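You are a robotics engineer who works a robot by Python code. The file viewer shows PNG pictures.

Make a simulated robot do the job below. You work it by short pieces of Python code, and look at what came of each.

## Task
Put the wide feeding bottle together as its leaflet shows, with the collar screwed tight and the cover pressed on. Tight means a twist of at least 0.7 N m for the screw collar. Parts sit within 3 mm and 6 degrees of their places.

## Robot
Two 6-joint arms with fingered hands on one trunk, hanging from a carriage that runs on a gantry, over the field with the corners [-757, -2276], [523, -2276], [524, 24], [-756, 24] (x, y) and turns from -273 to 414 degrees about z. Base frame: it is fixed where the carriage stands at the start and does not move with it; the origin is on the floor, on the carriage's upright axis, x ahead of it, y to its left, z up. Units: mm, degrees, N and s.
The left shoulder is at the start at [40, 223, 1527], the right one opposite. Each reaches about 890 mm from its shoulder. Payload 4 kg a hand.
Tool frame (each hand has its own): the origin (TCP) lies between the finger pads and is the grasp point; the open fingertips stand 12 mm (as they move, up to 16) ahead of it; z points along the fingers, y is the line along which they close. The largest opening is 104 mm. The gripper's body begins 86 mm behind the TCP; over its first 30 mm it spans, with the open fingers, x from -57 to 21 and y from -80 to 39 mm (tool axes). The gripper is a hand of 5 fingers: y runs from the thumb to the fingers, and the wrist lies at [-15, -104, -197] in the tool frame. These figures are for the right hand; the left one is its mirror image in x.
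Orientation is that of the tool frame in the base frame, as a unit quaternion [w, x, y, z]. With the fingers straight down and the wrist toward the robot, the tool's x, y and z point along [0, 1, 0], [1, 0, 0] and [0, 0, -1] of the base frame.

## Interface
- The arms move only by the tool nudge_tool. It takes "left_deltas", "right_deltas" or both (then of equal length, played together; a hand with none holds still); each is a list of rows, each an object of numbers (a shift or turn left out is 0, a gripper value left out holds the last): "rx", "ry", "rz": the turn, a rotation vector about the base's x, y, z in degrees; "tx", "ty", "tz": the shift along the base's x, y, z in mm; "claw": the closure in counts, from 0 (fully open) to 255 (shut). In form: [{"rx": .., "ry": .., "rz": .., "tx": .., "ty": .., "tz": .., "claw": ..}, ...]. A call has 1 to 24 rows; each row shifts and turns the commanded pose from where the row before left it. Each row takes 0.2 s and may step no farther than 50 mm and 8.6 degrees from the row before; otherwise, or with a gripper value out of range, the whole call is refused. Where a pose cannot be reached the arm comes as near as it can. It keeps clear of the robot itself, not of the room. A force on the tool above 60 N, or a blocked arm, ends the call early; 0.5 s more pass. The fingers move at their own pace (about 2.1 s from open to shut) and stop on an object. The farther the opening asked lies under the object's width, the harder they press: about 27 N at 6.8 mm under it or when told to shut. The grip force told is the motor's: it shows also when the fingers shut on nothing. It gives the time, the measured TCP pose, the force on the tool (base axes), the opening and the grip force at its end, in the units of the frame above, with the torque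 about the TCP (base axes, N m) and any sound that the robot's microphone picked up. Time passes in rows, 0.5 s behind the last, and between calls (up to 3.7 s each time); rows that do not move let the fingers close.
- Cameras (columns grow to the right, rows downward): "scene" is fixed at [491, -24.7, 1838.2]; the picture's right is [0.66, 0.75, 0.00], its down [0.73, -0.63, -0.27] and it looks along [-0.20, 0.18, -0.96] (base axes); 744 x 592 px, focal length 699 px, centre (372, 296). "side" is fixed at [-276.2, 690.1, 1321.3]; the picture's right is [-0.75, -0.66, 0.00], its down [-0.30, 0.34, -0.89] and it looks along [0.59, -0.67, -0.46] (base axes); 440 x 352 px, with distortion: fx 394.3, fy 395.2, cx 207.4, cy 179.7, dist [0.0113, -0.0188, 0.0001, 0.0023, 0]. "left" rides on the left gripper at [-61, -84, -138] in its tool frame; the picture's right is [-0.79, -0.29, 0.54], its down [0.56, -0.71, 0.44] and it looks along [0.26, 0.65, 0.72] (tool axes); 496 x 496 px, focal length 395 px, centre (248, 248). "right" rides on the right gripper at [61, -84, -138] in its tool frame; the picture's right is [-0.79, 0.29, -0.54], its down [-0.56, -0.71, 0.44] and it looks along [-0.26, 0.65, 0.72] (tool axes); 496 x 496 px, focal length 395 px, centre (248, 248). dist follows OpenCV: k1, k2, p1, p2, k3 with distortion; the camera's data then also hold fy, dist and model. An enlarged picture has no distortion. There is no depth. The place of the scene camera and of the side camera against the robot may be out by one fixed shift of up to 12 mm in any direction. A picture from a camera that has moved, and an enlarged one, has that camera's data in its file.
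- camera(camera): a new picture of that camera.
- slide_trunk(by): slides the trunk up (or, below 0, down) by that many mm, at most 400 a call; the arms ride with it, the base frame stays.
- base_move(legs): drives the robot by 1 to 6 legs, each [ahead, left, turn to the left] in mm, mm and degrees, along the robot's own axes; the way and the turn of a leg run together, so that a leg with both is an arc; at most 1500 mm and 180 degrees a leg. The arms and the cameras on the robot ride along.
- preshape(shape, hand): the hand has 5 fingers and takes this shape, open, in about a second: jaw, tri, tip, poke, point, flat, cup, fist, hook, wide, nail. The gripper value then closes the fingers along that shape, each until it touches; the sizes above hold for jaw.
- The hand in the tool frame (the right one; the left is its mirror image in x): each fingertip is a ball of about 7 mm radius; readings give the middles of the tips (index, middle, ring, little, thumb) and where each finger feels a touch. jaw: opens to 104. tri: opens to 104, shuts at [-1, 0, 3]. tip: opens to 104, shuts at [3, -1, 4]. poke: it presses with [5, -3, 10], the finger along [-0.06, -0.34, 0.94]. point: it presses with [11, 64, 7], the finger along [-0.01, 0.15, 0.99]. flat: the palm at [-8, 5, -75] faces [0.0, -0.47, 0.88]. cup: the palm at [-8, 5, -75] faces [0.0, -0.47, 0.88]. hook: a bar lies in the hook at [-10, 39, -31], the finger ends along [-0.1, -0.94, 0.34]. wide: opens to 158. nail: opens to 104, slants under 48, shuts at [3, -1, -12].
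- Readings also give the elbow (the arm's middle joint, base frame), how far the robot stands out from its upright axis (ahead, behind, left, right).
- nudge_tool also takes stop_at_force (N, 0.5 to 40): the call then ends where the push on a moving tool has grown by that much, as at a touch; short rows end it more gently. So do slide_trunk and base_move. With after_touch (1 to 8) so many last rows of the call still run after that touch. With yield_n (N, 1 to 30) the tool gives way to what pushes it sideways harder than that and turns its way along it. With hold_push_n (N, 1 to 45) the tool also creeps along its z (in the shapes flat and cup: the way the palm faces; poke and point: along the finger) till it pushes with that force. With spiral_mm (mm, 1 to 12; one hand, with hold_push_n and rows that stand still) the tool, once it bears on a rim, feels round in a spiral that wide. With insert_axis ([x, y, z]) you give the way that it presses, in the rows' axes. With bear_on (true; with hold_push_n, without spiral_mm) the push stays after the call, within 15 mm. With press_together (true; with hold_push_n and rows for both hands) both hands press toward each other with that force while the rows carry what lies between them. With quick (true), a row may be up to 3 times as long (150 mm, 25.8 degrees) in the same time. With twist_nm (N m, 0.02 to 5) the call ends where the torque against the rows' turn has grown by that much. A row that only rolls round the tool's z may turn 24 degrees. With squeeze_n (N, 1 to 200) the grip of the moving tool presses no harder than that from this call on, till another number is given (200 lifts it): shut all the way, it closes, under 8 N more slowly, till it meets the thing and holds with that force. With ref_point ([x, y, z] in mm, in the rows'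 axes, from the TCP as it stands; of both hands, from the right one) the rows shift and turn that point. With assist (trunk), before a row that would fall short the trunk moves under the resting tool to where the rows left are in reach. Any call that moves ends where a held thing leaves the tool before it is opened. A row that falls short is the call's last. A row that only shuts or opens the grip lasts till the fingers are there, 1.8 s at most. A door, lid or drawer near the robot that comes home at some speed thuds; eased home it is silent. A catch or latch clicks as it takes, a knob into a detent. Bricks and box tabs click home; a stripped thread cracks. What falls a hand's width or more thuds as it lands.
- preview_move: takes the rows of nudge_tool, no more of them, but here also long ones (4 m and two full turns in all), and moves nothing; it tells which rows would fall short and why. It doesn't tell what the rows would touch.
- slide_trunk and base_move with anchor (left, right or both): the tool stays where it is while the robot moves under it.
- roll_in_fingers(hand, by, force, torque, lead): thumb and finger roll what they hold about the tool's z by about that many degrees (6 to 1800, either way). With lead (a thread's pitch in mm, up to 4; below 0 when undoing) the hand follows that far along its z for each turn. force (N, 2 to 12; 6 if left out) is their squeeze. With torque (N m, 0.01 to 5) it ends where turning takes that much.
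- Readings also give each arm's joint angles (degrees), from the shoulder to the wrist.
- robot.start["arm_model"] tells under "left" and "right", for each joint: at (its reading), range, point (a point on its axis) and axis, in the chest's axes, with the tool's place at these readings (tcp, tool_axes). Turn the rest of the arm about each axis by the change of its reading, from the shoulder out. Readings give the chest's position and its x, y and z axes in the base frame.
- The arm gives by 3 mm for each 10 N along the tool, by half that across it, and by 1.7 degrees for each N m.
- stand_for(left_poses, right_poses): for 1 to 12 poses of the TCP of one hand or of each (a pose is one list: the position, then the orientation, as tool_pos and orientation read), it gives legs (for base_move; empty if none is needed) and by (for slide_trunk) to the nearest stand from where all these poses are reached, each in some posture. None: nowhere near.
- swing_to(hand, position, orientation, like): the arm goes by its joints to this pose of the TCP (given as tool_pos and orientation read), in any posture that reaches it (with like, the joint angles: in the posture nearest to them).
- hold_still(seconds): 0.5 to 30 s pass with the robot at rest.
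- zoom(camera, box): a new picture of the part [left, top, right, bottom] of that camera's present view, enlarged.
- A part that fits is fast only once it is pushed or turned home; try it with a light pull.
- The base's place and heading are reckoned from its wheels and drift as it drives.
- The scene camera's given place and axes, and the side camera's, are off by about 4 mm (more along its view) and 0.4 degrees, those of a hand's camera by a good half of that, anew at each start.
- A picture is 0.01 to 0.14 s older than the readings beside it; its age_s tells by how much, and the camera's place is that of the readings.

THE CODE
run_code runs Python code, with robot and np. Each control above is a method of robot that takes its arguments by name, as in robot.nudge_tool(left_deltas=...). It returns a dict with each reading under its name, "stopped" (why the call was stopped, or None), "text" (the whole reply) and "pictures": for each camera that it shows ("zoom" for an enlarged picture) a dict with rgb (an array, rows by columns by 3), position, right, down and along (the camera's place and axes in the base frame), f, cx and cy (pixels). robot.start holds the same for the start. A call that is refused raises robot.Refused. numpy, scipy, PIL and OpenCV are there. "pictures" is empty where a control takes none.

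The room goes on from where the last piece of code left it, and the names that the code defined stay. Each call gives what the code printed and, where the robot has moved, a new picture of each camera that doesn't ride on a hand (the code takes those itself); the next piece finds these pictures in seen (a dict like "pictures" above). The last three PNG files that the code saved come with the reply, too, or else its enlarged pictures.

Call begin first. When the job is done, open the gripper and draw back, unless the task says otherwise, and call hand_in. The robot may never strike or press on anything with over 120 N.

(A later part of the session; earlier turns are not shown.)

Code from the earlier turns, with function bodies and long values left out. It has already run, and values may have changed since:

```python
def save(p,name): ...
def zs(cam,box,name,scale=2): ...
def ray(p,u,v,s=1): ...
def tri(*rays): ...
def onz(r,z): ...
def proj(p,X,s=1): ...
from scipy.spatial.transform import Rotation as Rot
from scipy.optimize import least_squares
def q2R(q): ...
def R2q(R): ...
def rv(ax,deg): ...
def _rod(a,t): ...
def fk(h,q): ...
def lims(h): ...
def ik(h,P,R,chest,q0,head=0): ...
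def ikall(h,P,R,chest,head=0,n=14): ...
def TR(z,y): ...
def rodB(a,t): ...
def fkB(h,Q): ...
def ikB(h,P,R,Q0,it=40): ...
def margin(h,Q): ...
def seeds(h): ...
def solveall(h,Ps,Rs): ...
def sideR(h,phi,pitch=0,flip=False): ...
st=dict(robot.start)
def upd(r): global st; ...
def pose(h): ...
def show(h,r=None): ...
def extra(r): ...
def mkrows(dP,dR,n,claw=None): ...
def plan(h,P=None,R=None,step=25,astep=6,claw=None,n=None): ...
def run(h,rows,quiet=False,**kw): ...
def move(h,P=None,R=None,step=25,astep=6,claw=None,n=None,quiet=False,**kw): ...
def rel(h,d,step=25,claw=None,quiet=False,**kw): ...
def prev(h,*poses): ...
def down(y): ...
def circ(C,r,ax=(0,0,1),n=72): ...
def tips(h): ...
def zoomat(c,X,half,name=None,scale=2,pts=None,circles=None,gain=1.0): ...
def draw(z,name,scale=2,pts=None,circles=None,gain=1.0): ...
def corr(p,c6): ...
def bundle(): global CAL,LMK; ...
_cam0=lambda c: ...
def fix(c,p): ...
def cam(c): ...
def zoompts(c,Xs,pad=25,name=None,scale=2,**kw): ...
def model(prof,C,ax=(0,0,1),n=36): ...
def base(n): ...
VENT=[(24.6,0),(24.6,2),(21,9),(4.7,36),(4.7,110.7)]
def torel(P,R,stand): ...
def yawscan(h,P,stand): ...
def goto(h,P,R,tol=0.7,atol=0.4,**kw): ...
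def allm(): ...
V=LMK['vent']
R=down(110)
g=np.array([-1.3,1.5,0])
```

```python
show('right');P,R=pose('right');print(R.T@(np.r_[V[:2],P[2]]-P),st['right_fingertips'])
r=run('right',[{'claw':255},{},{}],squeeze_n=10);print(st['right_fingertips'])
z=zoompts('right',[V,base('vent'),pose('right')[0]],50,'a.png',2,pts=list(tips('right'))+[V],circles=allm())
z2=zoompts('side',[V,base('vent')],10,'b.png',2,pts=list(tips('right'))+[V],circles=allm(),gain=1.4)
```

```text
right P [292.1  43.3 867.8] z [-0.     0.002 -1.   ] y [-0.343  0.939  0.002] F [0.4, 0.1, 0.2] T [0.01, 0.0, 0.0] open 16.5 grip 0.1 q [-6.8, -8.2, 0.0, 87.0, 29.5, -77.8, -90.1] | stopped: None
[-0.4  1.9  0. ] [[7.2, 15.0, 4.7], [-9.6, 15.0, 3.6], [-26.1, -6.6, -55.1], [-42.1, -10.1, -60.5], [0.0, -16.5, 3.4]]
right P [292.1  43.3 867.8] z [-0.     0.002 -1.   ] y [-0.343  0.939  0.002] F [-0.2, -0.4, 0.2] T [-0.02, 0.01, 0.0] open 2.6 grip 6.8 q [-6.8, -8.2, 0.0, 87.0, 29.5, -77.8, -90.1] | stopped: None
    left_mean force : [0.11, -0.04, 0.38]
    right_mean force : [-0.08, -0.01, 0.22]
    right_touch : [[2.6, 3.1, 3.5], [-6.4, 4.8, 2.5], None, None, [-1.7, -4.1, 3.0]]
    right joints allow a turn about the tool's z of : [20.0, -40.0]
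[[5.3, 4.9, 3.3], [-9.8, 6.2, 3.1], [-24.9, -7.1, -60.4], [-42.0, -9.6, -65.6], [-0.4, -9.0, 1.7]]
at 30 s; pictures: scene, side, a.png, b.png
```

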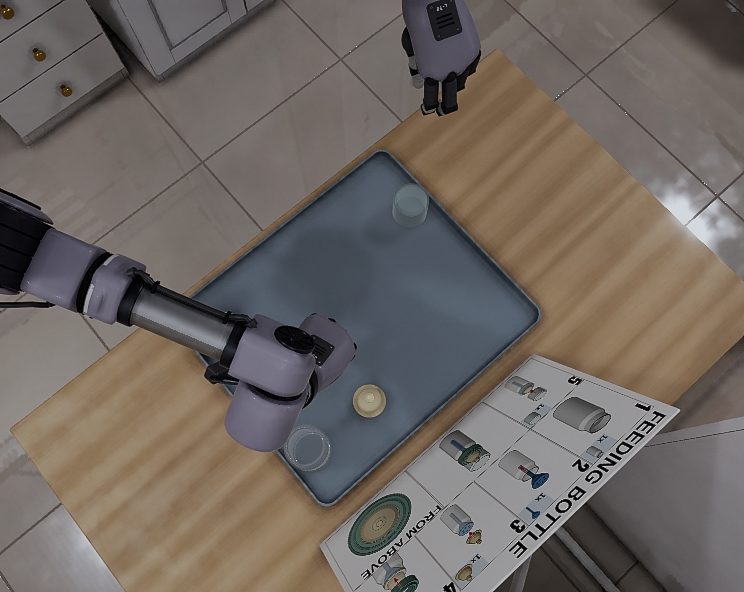

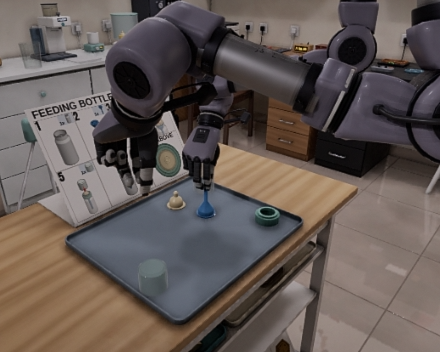

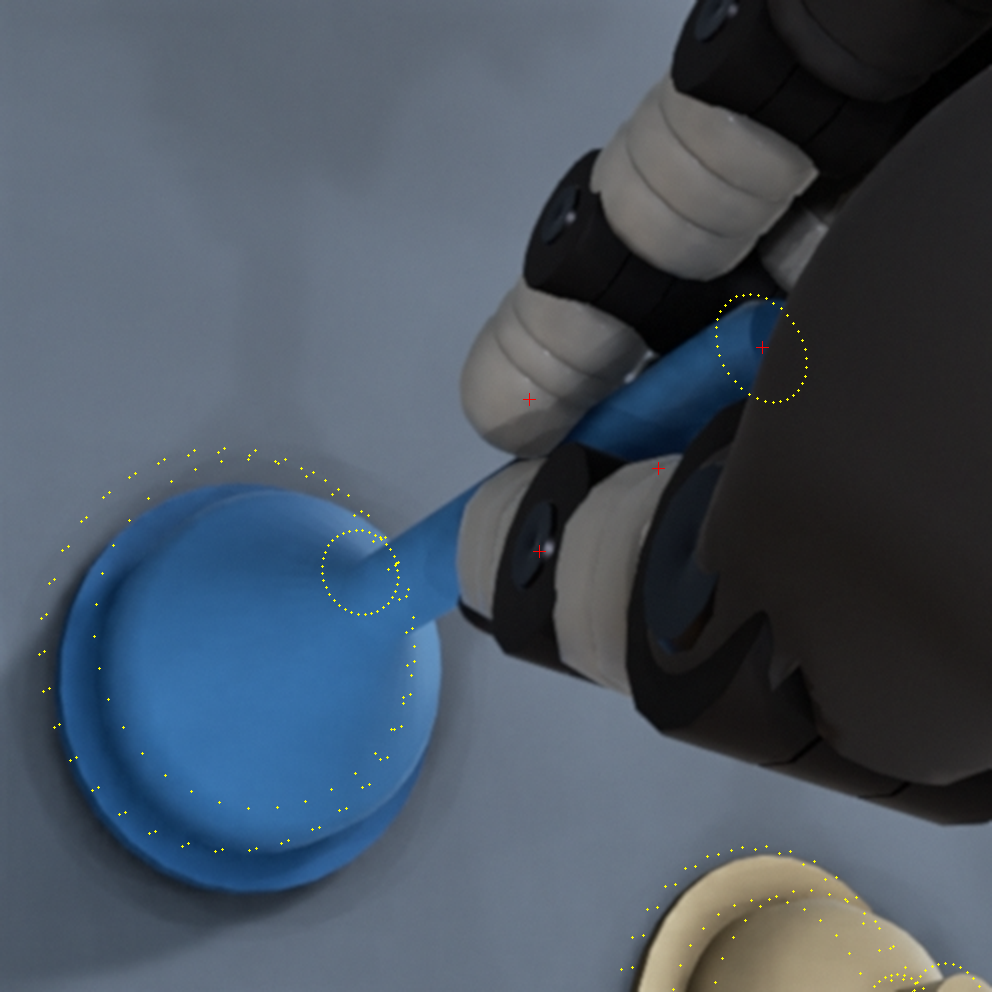

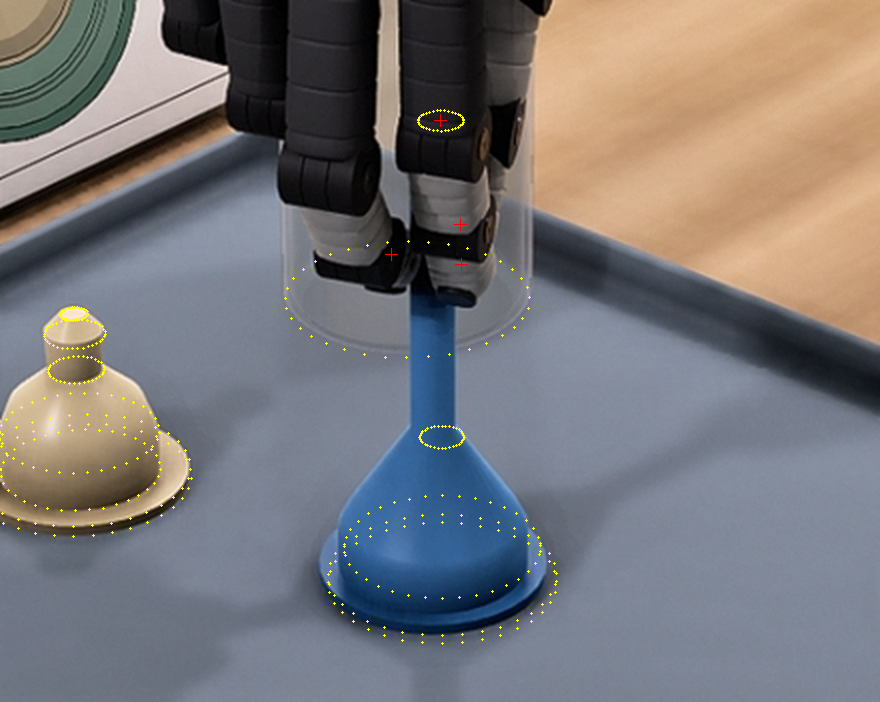

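```python
rel('right',[0,0,70],step=10)
hd=np.degrees(np.arctan2(st['chest axes'][0][1],st['chest axes'][0][0]));C=rv([0,0,1],hd);B=np.r_[st['chest position'][:2],0]
HR=B+C@[430,-43,1020];RR=sideR('right',90+hd)
HL=B+C@[430,43+70,1020];RL=sideR('left',-90+hd)
print(HR,HL)
prev('right',(B+C@[400,-120,1000],down(100)),(HR,RR))
prev('left',(HL,RL),(HL-C@[0,70,0],RL))
z=zoompts('right',[pose('right')[0]+[0,0,-90],pose('right')[0]],60,'a.png',2,pts=list(tips('right')))
```

```text
right P [293.6  42.8 938.3] z [-0.005 -0.005 -1.   ] y [-0.341  0.94  -0.003] F [-0.4, 0.0, -0.3] T [-0.01, -0.02, 0.01] open 1.4 grip 7.1 q [-9.4, -10.7, 0.0, 102.2, 26.2, -89.6, -84.4] | stopped: None
    right_touch : [[2.2, 2.6, 4.0], [-6.2, 3.6, 3.0], None, None, [-2.2, -4.3, 3.0]]
    right joints allow a turn about the tool's z of : [0.0, -20.0]
[ 361.1  152.5 1020. ] [ 290.5  291.7 1020. ]
every row is in reach
right fingertips at the last pose, as now bent (base frame): [[363.0, 159.0, 1026.0], [365.0, 159.0, 1010.0], [387.0, 93.0, 993.0], [385.0, 87.0, 977.0], [351.0, 151.0, 1020.0]]
every row is in reach
left fingertips at the last pose, as now bent (base frame): [[340.0, 234.0, 1027.0], [341.0, 235.0, 1010.0], [291.0, 275.0, 994.0], [286.0, 280.0, 978.0], [307.0, 218.0, 1020.0]]
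at 32 s; pictures: scene, side, a.png
```

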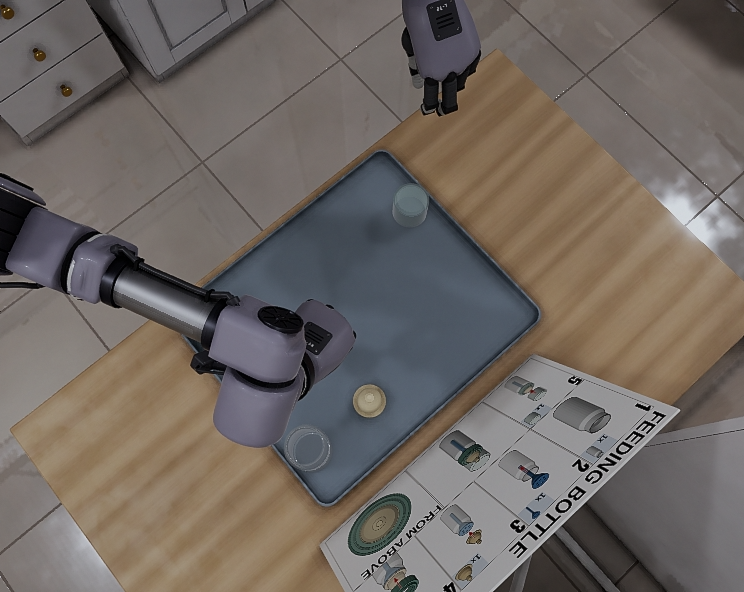

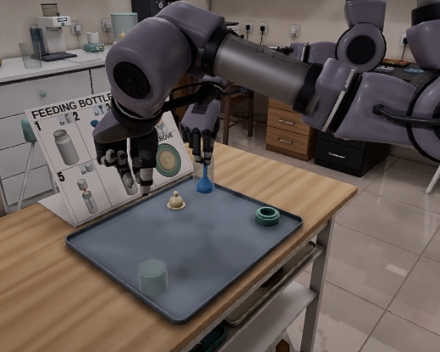

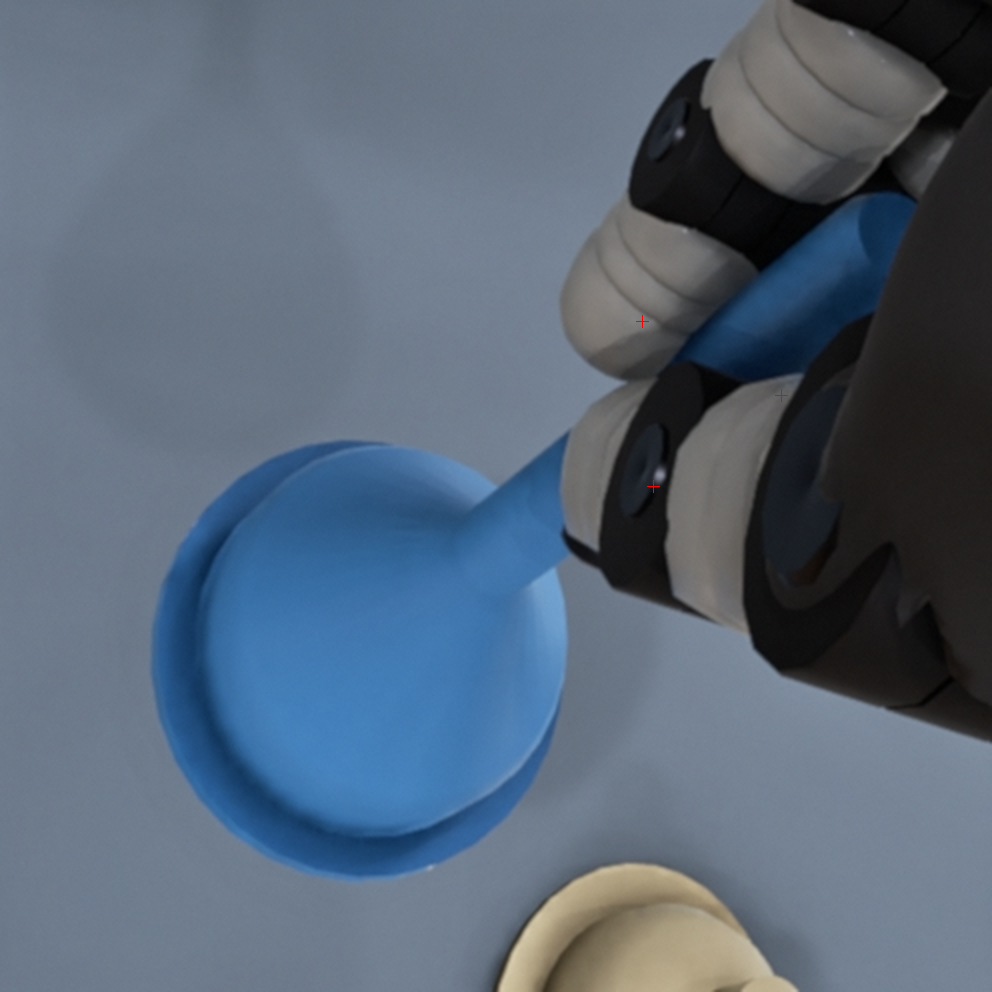

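```python
r=upd(robot.hold_still(seconds=1.5));show('right');extra(r)
move('right',B+C@[400,-120,985],down(100),step=15)
P0,R0=pose('right')
def slerp(R0,R1,t): return Rot.from_rotvec(t*Rot.from_matrix(R1@R0.T).as_rotvec()).as_matrix()@R0
move('right',P0+(HR-P0)*0.5,slerp(R0,RR,0.5),astep=4)
P,R=pose('right')
z=zoompts('right',[P+R@[0,0,90],P],60,'a.png',2,pts=list(tips('right')),circles=model(VENT,P+R@[-2,0,84],-R[:,2]))
```

```text
right P [293.6  42.7 937.9] z [-0.005 -0.005 -1.   ] y [-0.341  0.94  -0.003] F [1.0, -0.1, -1.1] T [-0.01, -0.02, -0.01] open 1.4 grip 6.9 q [-9.4, -10.7, 0.0, 102.2, 26.2, -89.6, -84.4] | stopped: None
    left_mean force : [0.07, -0.02, -0.03]
    right_mean force : [-0.28, 0.18, -0.14]
    right_touch : [[2.2, 2.7, 3.7], [-6.1, 3.7, 3.5], None, None, [-2.3, -4.2, 3.5]]
right P [368.6  72.  984.1] z [ 0.004  0.004 -1.   ] y [-0.175  0.985  0.004] F [0.2, 0.3, -0.2] T [-0.01, 0.0, -0.01] open 1.4 grip 7.2 q [-0.2, -9.2, 0.0, 101.5, 26.3, -89.9, -71.6] | stopped: None
    right_touch : [[1.4, 3.2, 4.1], [-5.9, 3.6, 2.5], None, None, [-2.3, -4.8, 3.1]]
    right joints allow a turn about the tool's z of : [10.0, -50.0]
right P [ 363.6  110.3 1004.1] z [-0.547  0.488 -0.68 ] y [0.429 0.861 0.273] F [-0.2, -1.0, -0.1] T [0.02, -0.03, 0.01] open 1.4 grip 7.0 q [2.7, 5.4, 0.0, 87.4, 72.3, -75.8, -36.4] | stopped: None
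    right_touch : [[1.7, 2.2, 4.3], [-6.3, 4.6, 2.9], None, None, [-1.9, -3.6, 3.6]]
    right joints allow a turn about the tool's z of : [60.0, -70.0]
at 38 s; pictures: scene, side, a.png
```

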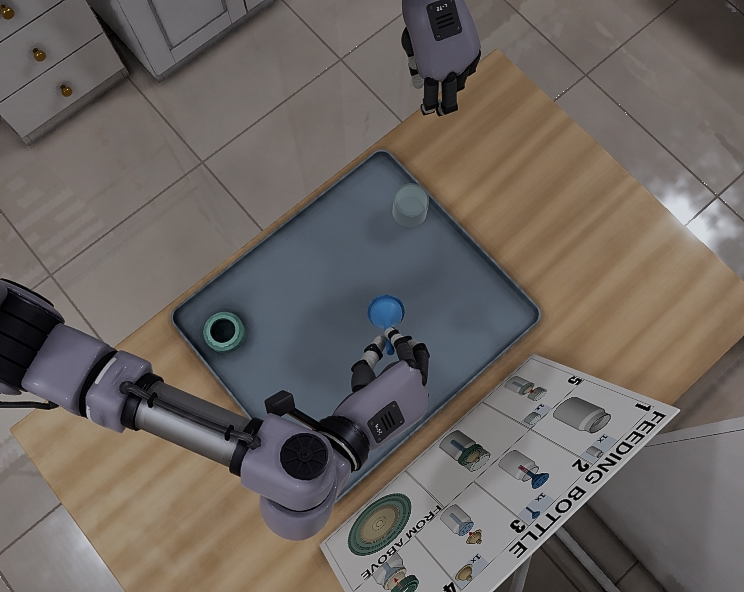

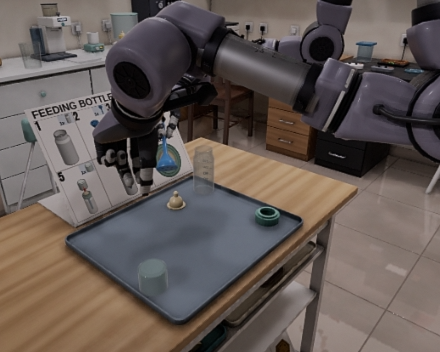

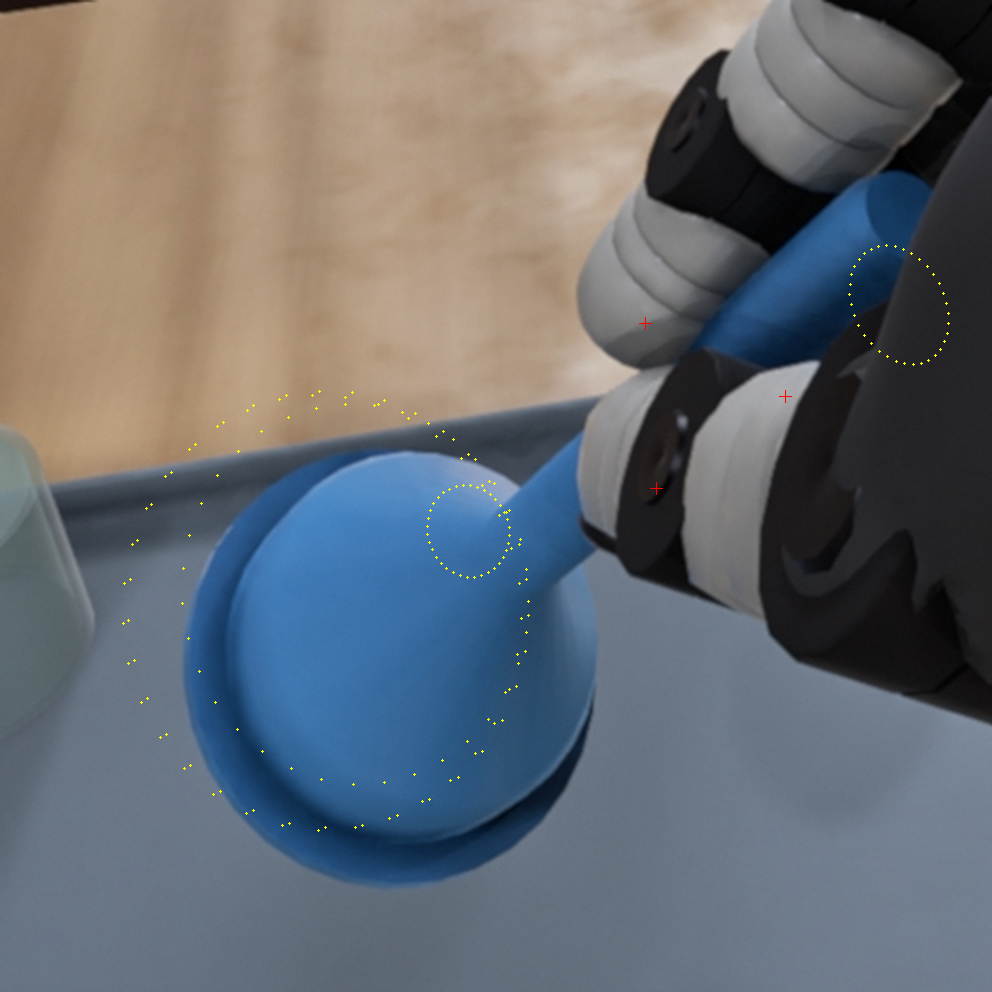

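```python
goto('right',HR,RR,astep=4)
move('left',HL+C@[0,20,10],RL,claw=60)
goto('left',HL,RL)
P,R=pose('right');Fc=P+R@[-4,-6,84]
M=model(VENT,Fc,-R[:,2])
za=zoompts('scene',[Fc,P,pose('left')[0]],25,'a.png',1.5,circles=M,gain=1.3)
zb=zoompts('left',[Fc,P],70,'b.png',2,circles=M,gain=1.3)
zc=zoompts('right',[Fc,P],70,'c.png',2,circles=M)
```

```text
right P [ 361.5  152.7 1020.8] z [-0.455  0.89   0.001] y [ 0.89   0.455 -0.004] F [0.7, 0.0, -0.4] T [0.03, -0.02, 0.01] open 0.7 grip 7.4 q [-2.2, 4.2, 0.0, 75.4, 106.0, -56.0, -20.1] | stopped: None
    right_touch : [[1.9, 1.6, 3.8], [-5.2, 4.0, 3.8], None, None, [-2.5, -3.0, 2.6]]
    right joints allow a turn about the tool's z of : [160.0, -30.0]
left P [ 281.8  311.7 1029.8] z [ 0.452 -0.892 -0.004] y [0.892 0.452 0.004] F [0.0, 0.2, 0.5] T [0.01, -0.02, 0.0] open 81.1 grip 0.0 q [-1.8, 15.1, 0.0, 73.6, 116.8, -59.2, -20.8] | stopped: None
    right_touch : [[2.0, 2.1, 4.3], [-6.6, 4.3, 4.5], None, None, [-2.3, -2.8, 2.4]]
    left joints allow a turn about the tool's z of : [30.0, -130.0]
left P [ 290.2  291.9 1019.6] z [ 0.453 -0.892 -0.003] y [0.892 0.453 0.005] F [-0.2, 0.1, -0.2] T [0.0, -0.03, -0.02] open 81.1 grip 0.0 q [-1.3, 12.4, 0.0, 72.2, 114.8, -58.9, -22.1] | stopped: None
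    right_touch : [[1.7, 2.3, 4.4], [-5.8, 4.7, 4.1], None, None, [-1.4, -2.7, 2.5]]
    left joints allow a turn about the tool's z of : [30.0, -130.0]
at 48 s; pictures: scene, side, a.png, b.png, c.png
```

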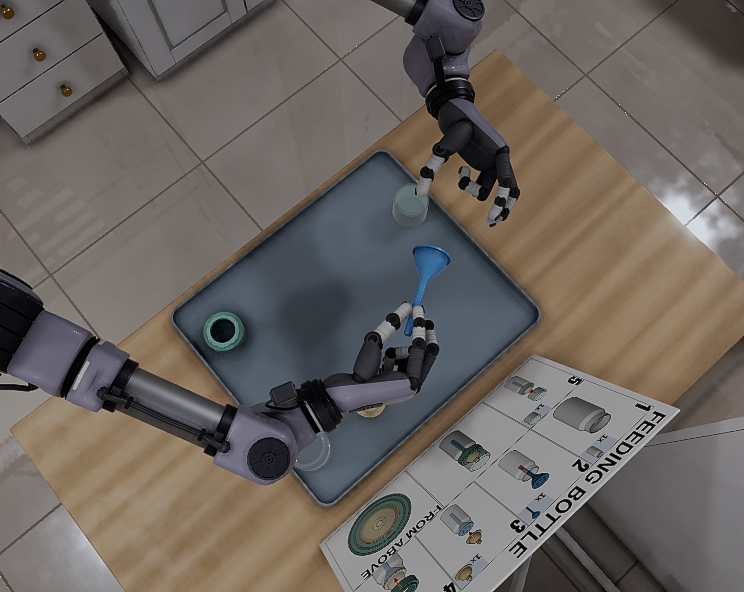

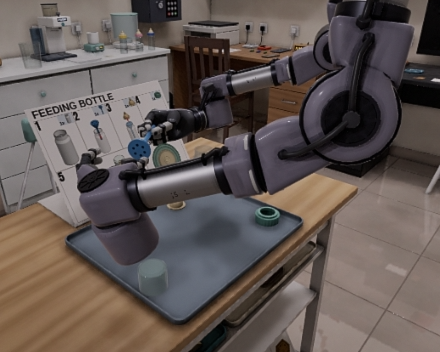

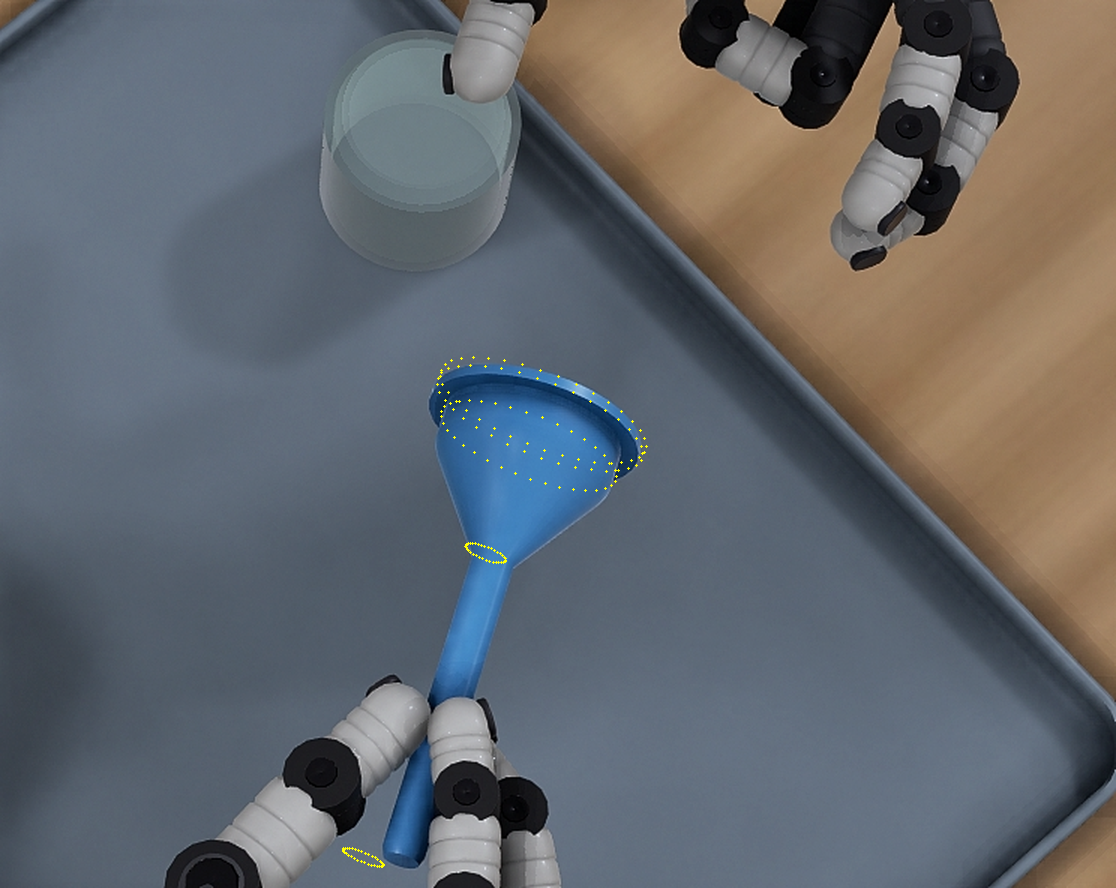

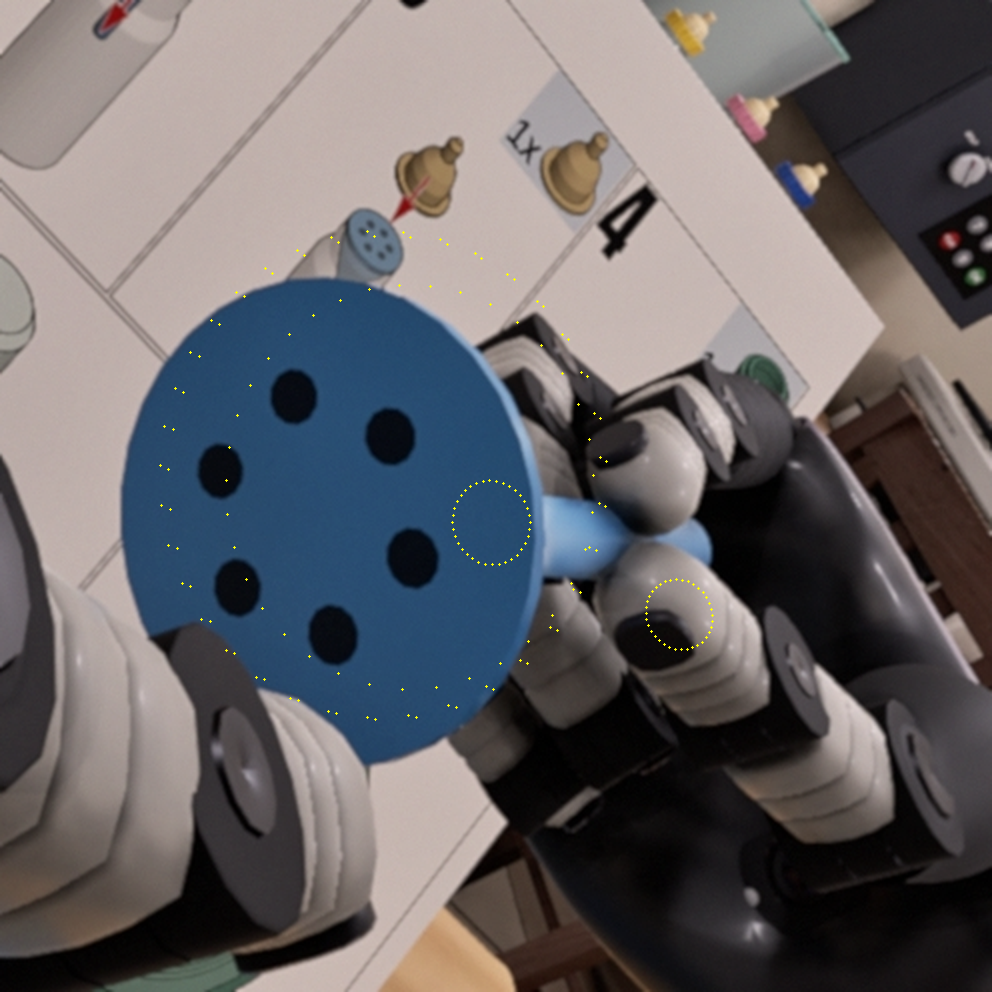

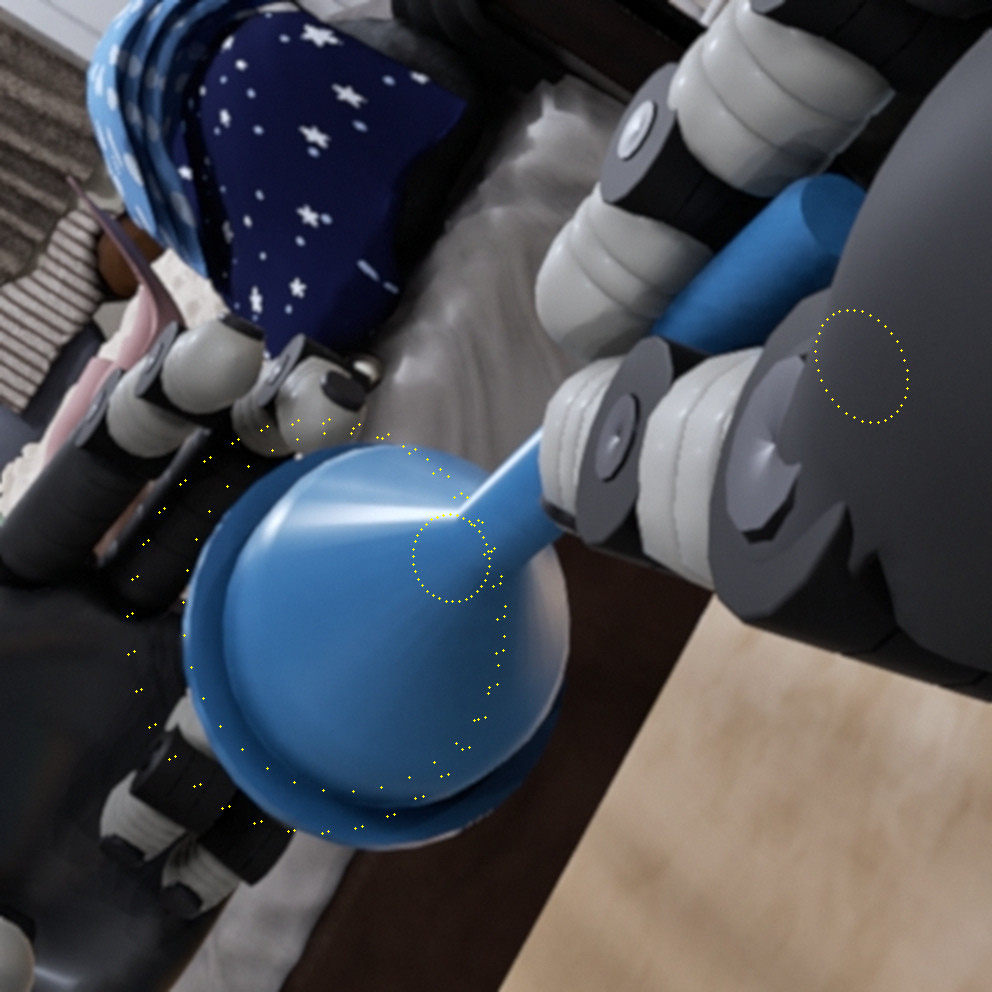

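```python
def fitpose(obs,C0,a0,verbose=True,fixaxis=False,fixz=None):
    # obs: (pic,scale,radius,height,[(u,v)...]); radius 0 = point on the axis
    a0=np.array(a0,float);a0/=np.linalg.norm(a0);e1=np.cross(a0,[0.3,0.9,0.2]);e1/=np.linalg.norm(e1);e2=np.cross(a0,e1)
    def unpack(x):
        a=a0+x[3]*e1*0.01+x[4]*e2*0.01;return np.array(C0)+x[:3],a/np.linalg.norm(a)
    def res(x):
        C_,a=unpack(x);out=[]
        for p,s,r,h,uvs in obs:
            c=C_+a*h;mm=((c-p['position'])@p['along'])/p['f']/s
            if r==0:
                for uv in uvs: out+=list((proj(p,c,s)[0]-uv)*mm*1.5)
            else:
                E=proj(p,circ(c,r,a,360),s)
                for uv in uvs:
                    d=E[:-1]-uv;t=E[1:]-E[:-1];i=np.argmin((d**2).sum(1));n=np.array([-t[i,1],t[i,0]]);n/=np.linalg.norm(n);out.append(d[i]@n*mm)
        out+=list(x[3:]*(100 if fixaxis else 0.01))
        if fixz is not None: out.append((C_[2]-fixz)*20)
        return np.array(out)
    s=least_squares(res,np.zeros(5),diff_step=None,x_scale=1.0,method='trf',jac='3-point');C_,a=unpack(s.x)
    if verbose: print('C',C_,'axis',np.array2string(a,precision=3),'rms',round(float(np.sqrt((s.fun**2).mean())),2),'max',round(float(np.abs(s.fun).max()),2))
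    return C_,a
obs=[(zb,2,0,0,[(314,513.5)]),(zb,2,24.6,0,[(122,510),(330,279),(532,540),(370,763),(175,348)]),
(zc,2,0,110.7,[(838,218)]),(za,1.5,0,110.7,[(402,855)]),(zc,2,24.6,1,[(184,640),(380,849),(250,485),(520,790),(230,775)]),
(za,1.5,24.6,1,[(429,402),(644,455)]),(za,1.5,24.6,0,[(520,367),(590,389)])]
VC,Va=fitpose(obs,Fc,-R[:,2])
P,R=pose('right');print(R.T@(VC-P),np.array2string(R.T@Va,precision=3))
M=model(VENT,VC,Va);draw(za,'a.png',1.5,circles=M,gain=1.3,pts=tips('left'));draw(zb,'b.png',2,circles=M,gain=1.3);draw(zc,'c.png',2,circles=M,pts=tips('left'))
```

```text
C [ 317.7  223.6 1009.2] axis [ 0.529 -0.838  0.133] rms 1.16 max 2.97
[-11.7  -6.7  83. ] [ 0.134  0.089 -0.987]
at 48 s; pictures: a.png, b.png, c.png
```

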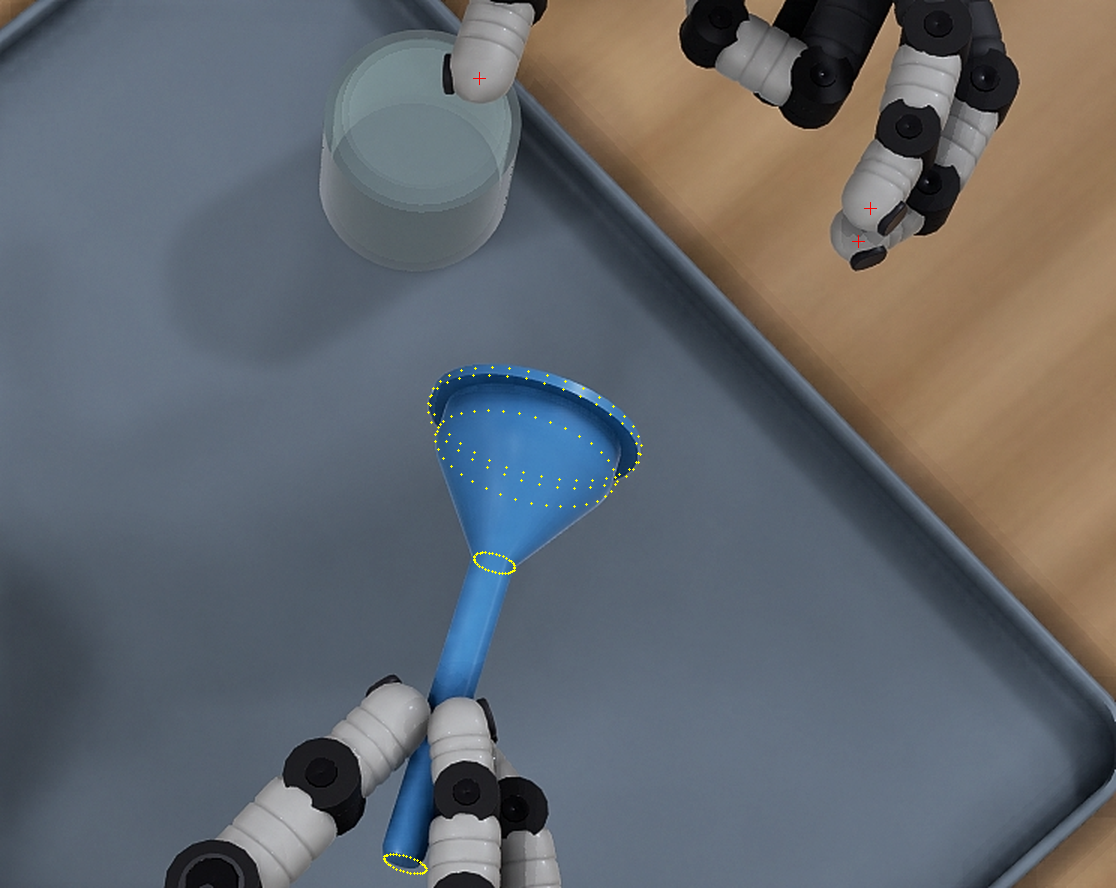

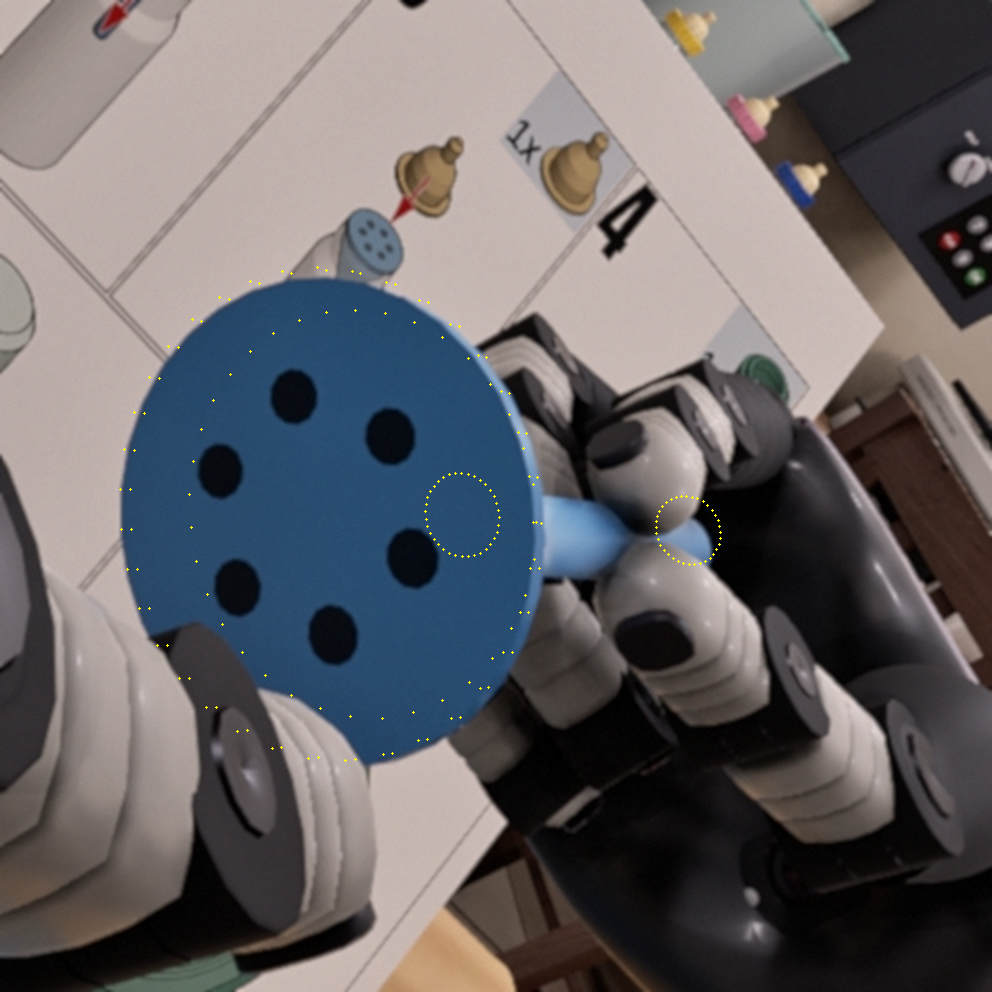

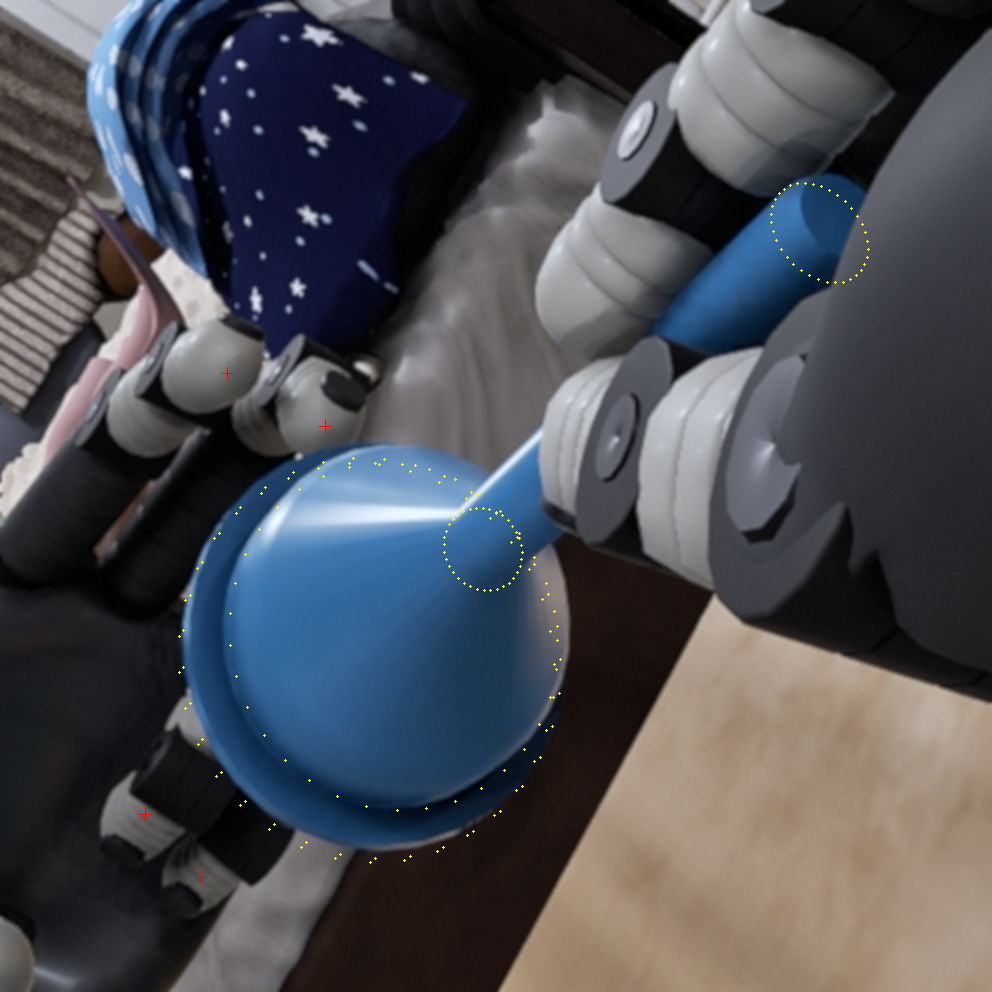

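```python
RL2=TR(Va,pose('left')[1][:,1]);gL=np.array([0.4,0.7,-1.0])
goto('left',VC-RL2@gL-30*Va,RL2,claw=80)
goto('left',VC-RL2@gL,RL2,step=6)
M=model(VENT,VC,Va)
za=zoompts('scene',[VC,VC+110*Va],25,'a.png',1.5,circles=M,gain=1.3,pts=tips('left'))
zb=zoompts('left',[VC,VC+40*Va],90,'b.png',2,circles=M,gain=1.3,pts=tips('left'))
zc=zoompts('right',[VC,pose('right')[0]],70,'c.png',2,circles=M,pts=tips('left'))
```

```text
left P [ 301.9  247.2 1005.9] z [ 0.525 -0.84   0.134] y [ 0.848  0.53  -0.003] F [0.2, 0.1, 0.0] T [0.01, 0.02, 0.0] open 70.0 grip 0.1 q [-1.2, 6.3, 0.0, 63.7, 123.6, -59.2, -32.2] | stopped: None
    right_touch : [[2.0, 2.2, 4.5], [-6.5, 4.1, 4.2], None, None, [-1.4, -3.2, 2.1]]
    left joints allow a turn about the tool's z of : [20.0, -150.0]
left P [ 317.2  222.3 1008. ] z [ 0.529 -0.839  0.127] y [ 0.846  0.533 -0.007] F [1.1, -0.4, 0.1] T [0.04, 0.02, 0.0] open 70.0 grip 0.0 q [-1.6, 3.1, 0.0, 65.6, 119.9, -56.9, -31.4] | stopped: None
    right_touch : [[2.5, 2.1, 3.6], [-5.9, 4.0, 4.2], None, None, [-2.1, -4.1, 3.0]]
    left joints allow a turn about the tool's z of : [20.0, -150.0]
at 52 s; pictures: scene, side, a.png, b.png, c.png
```

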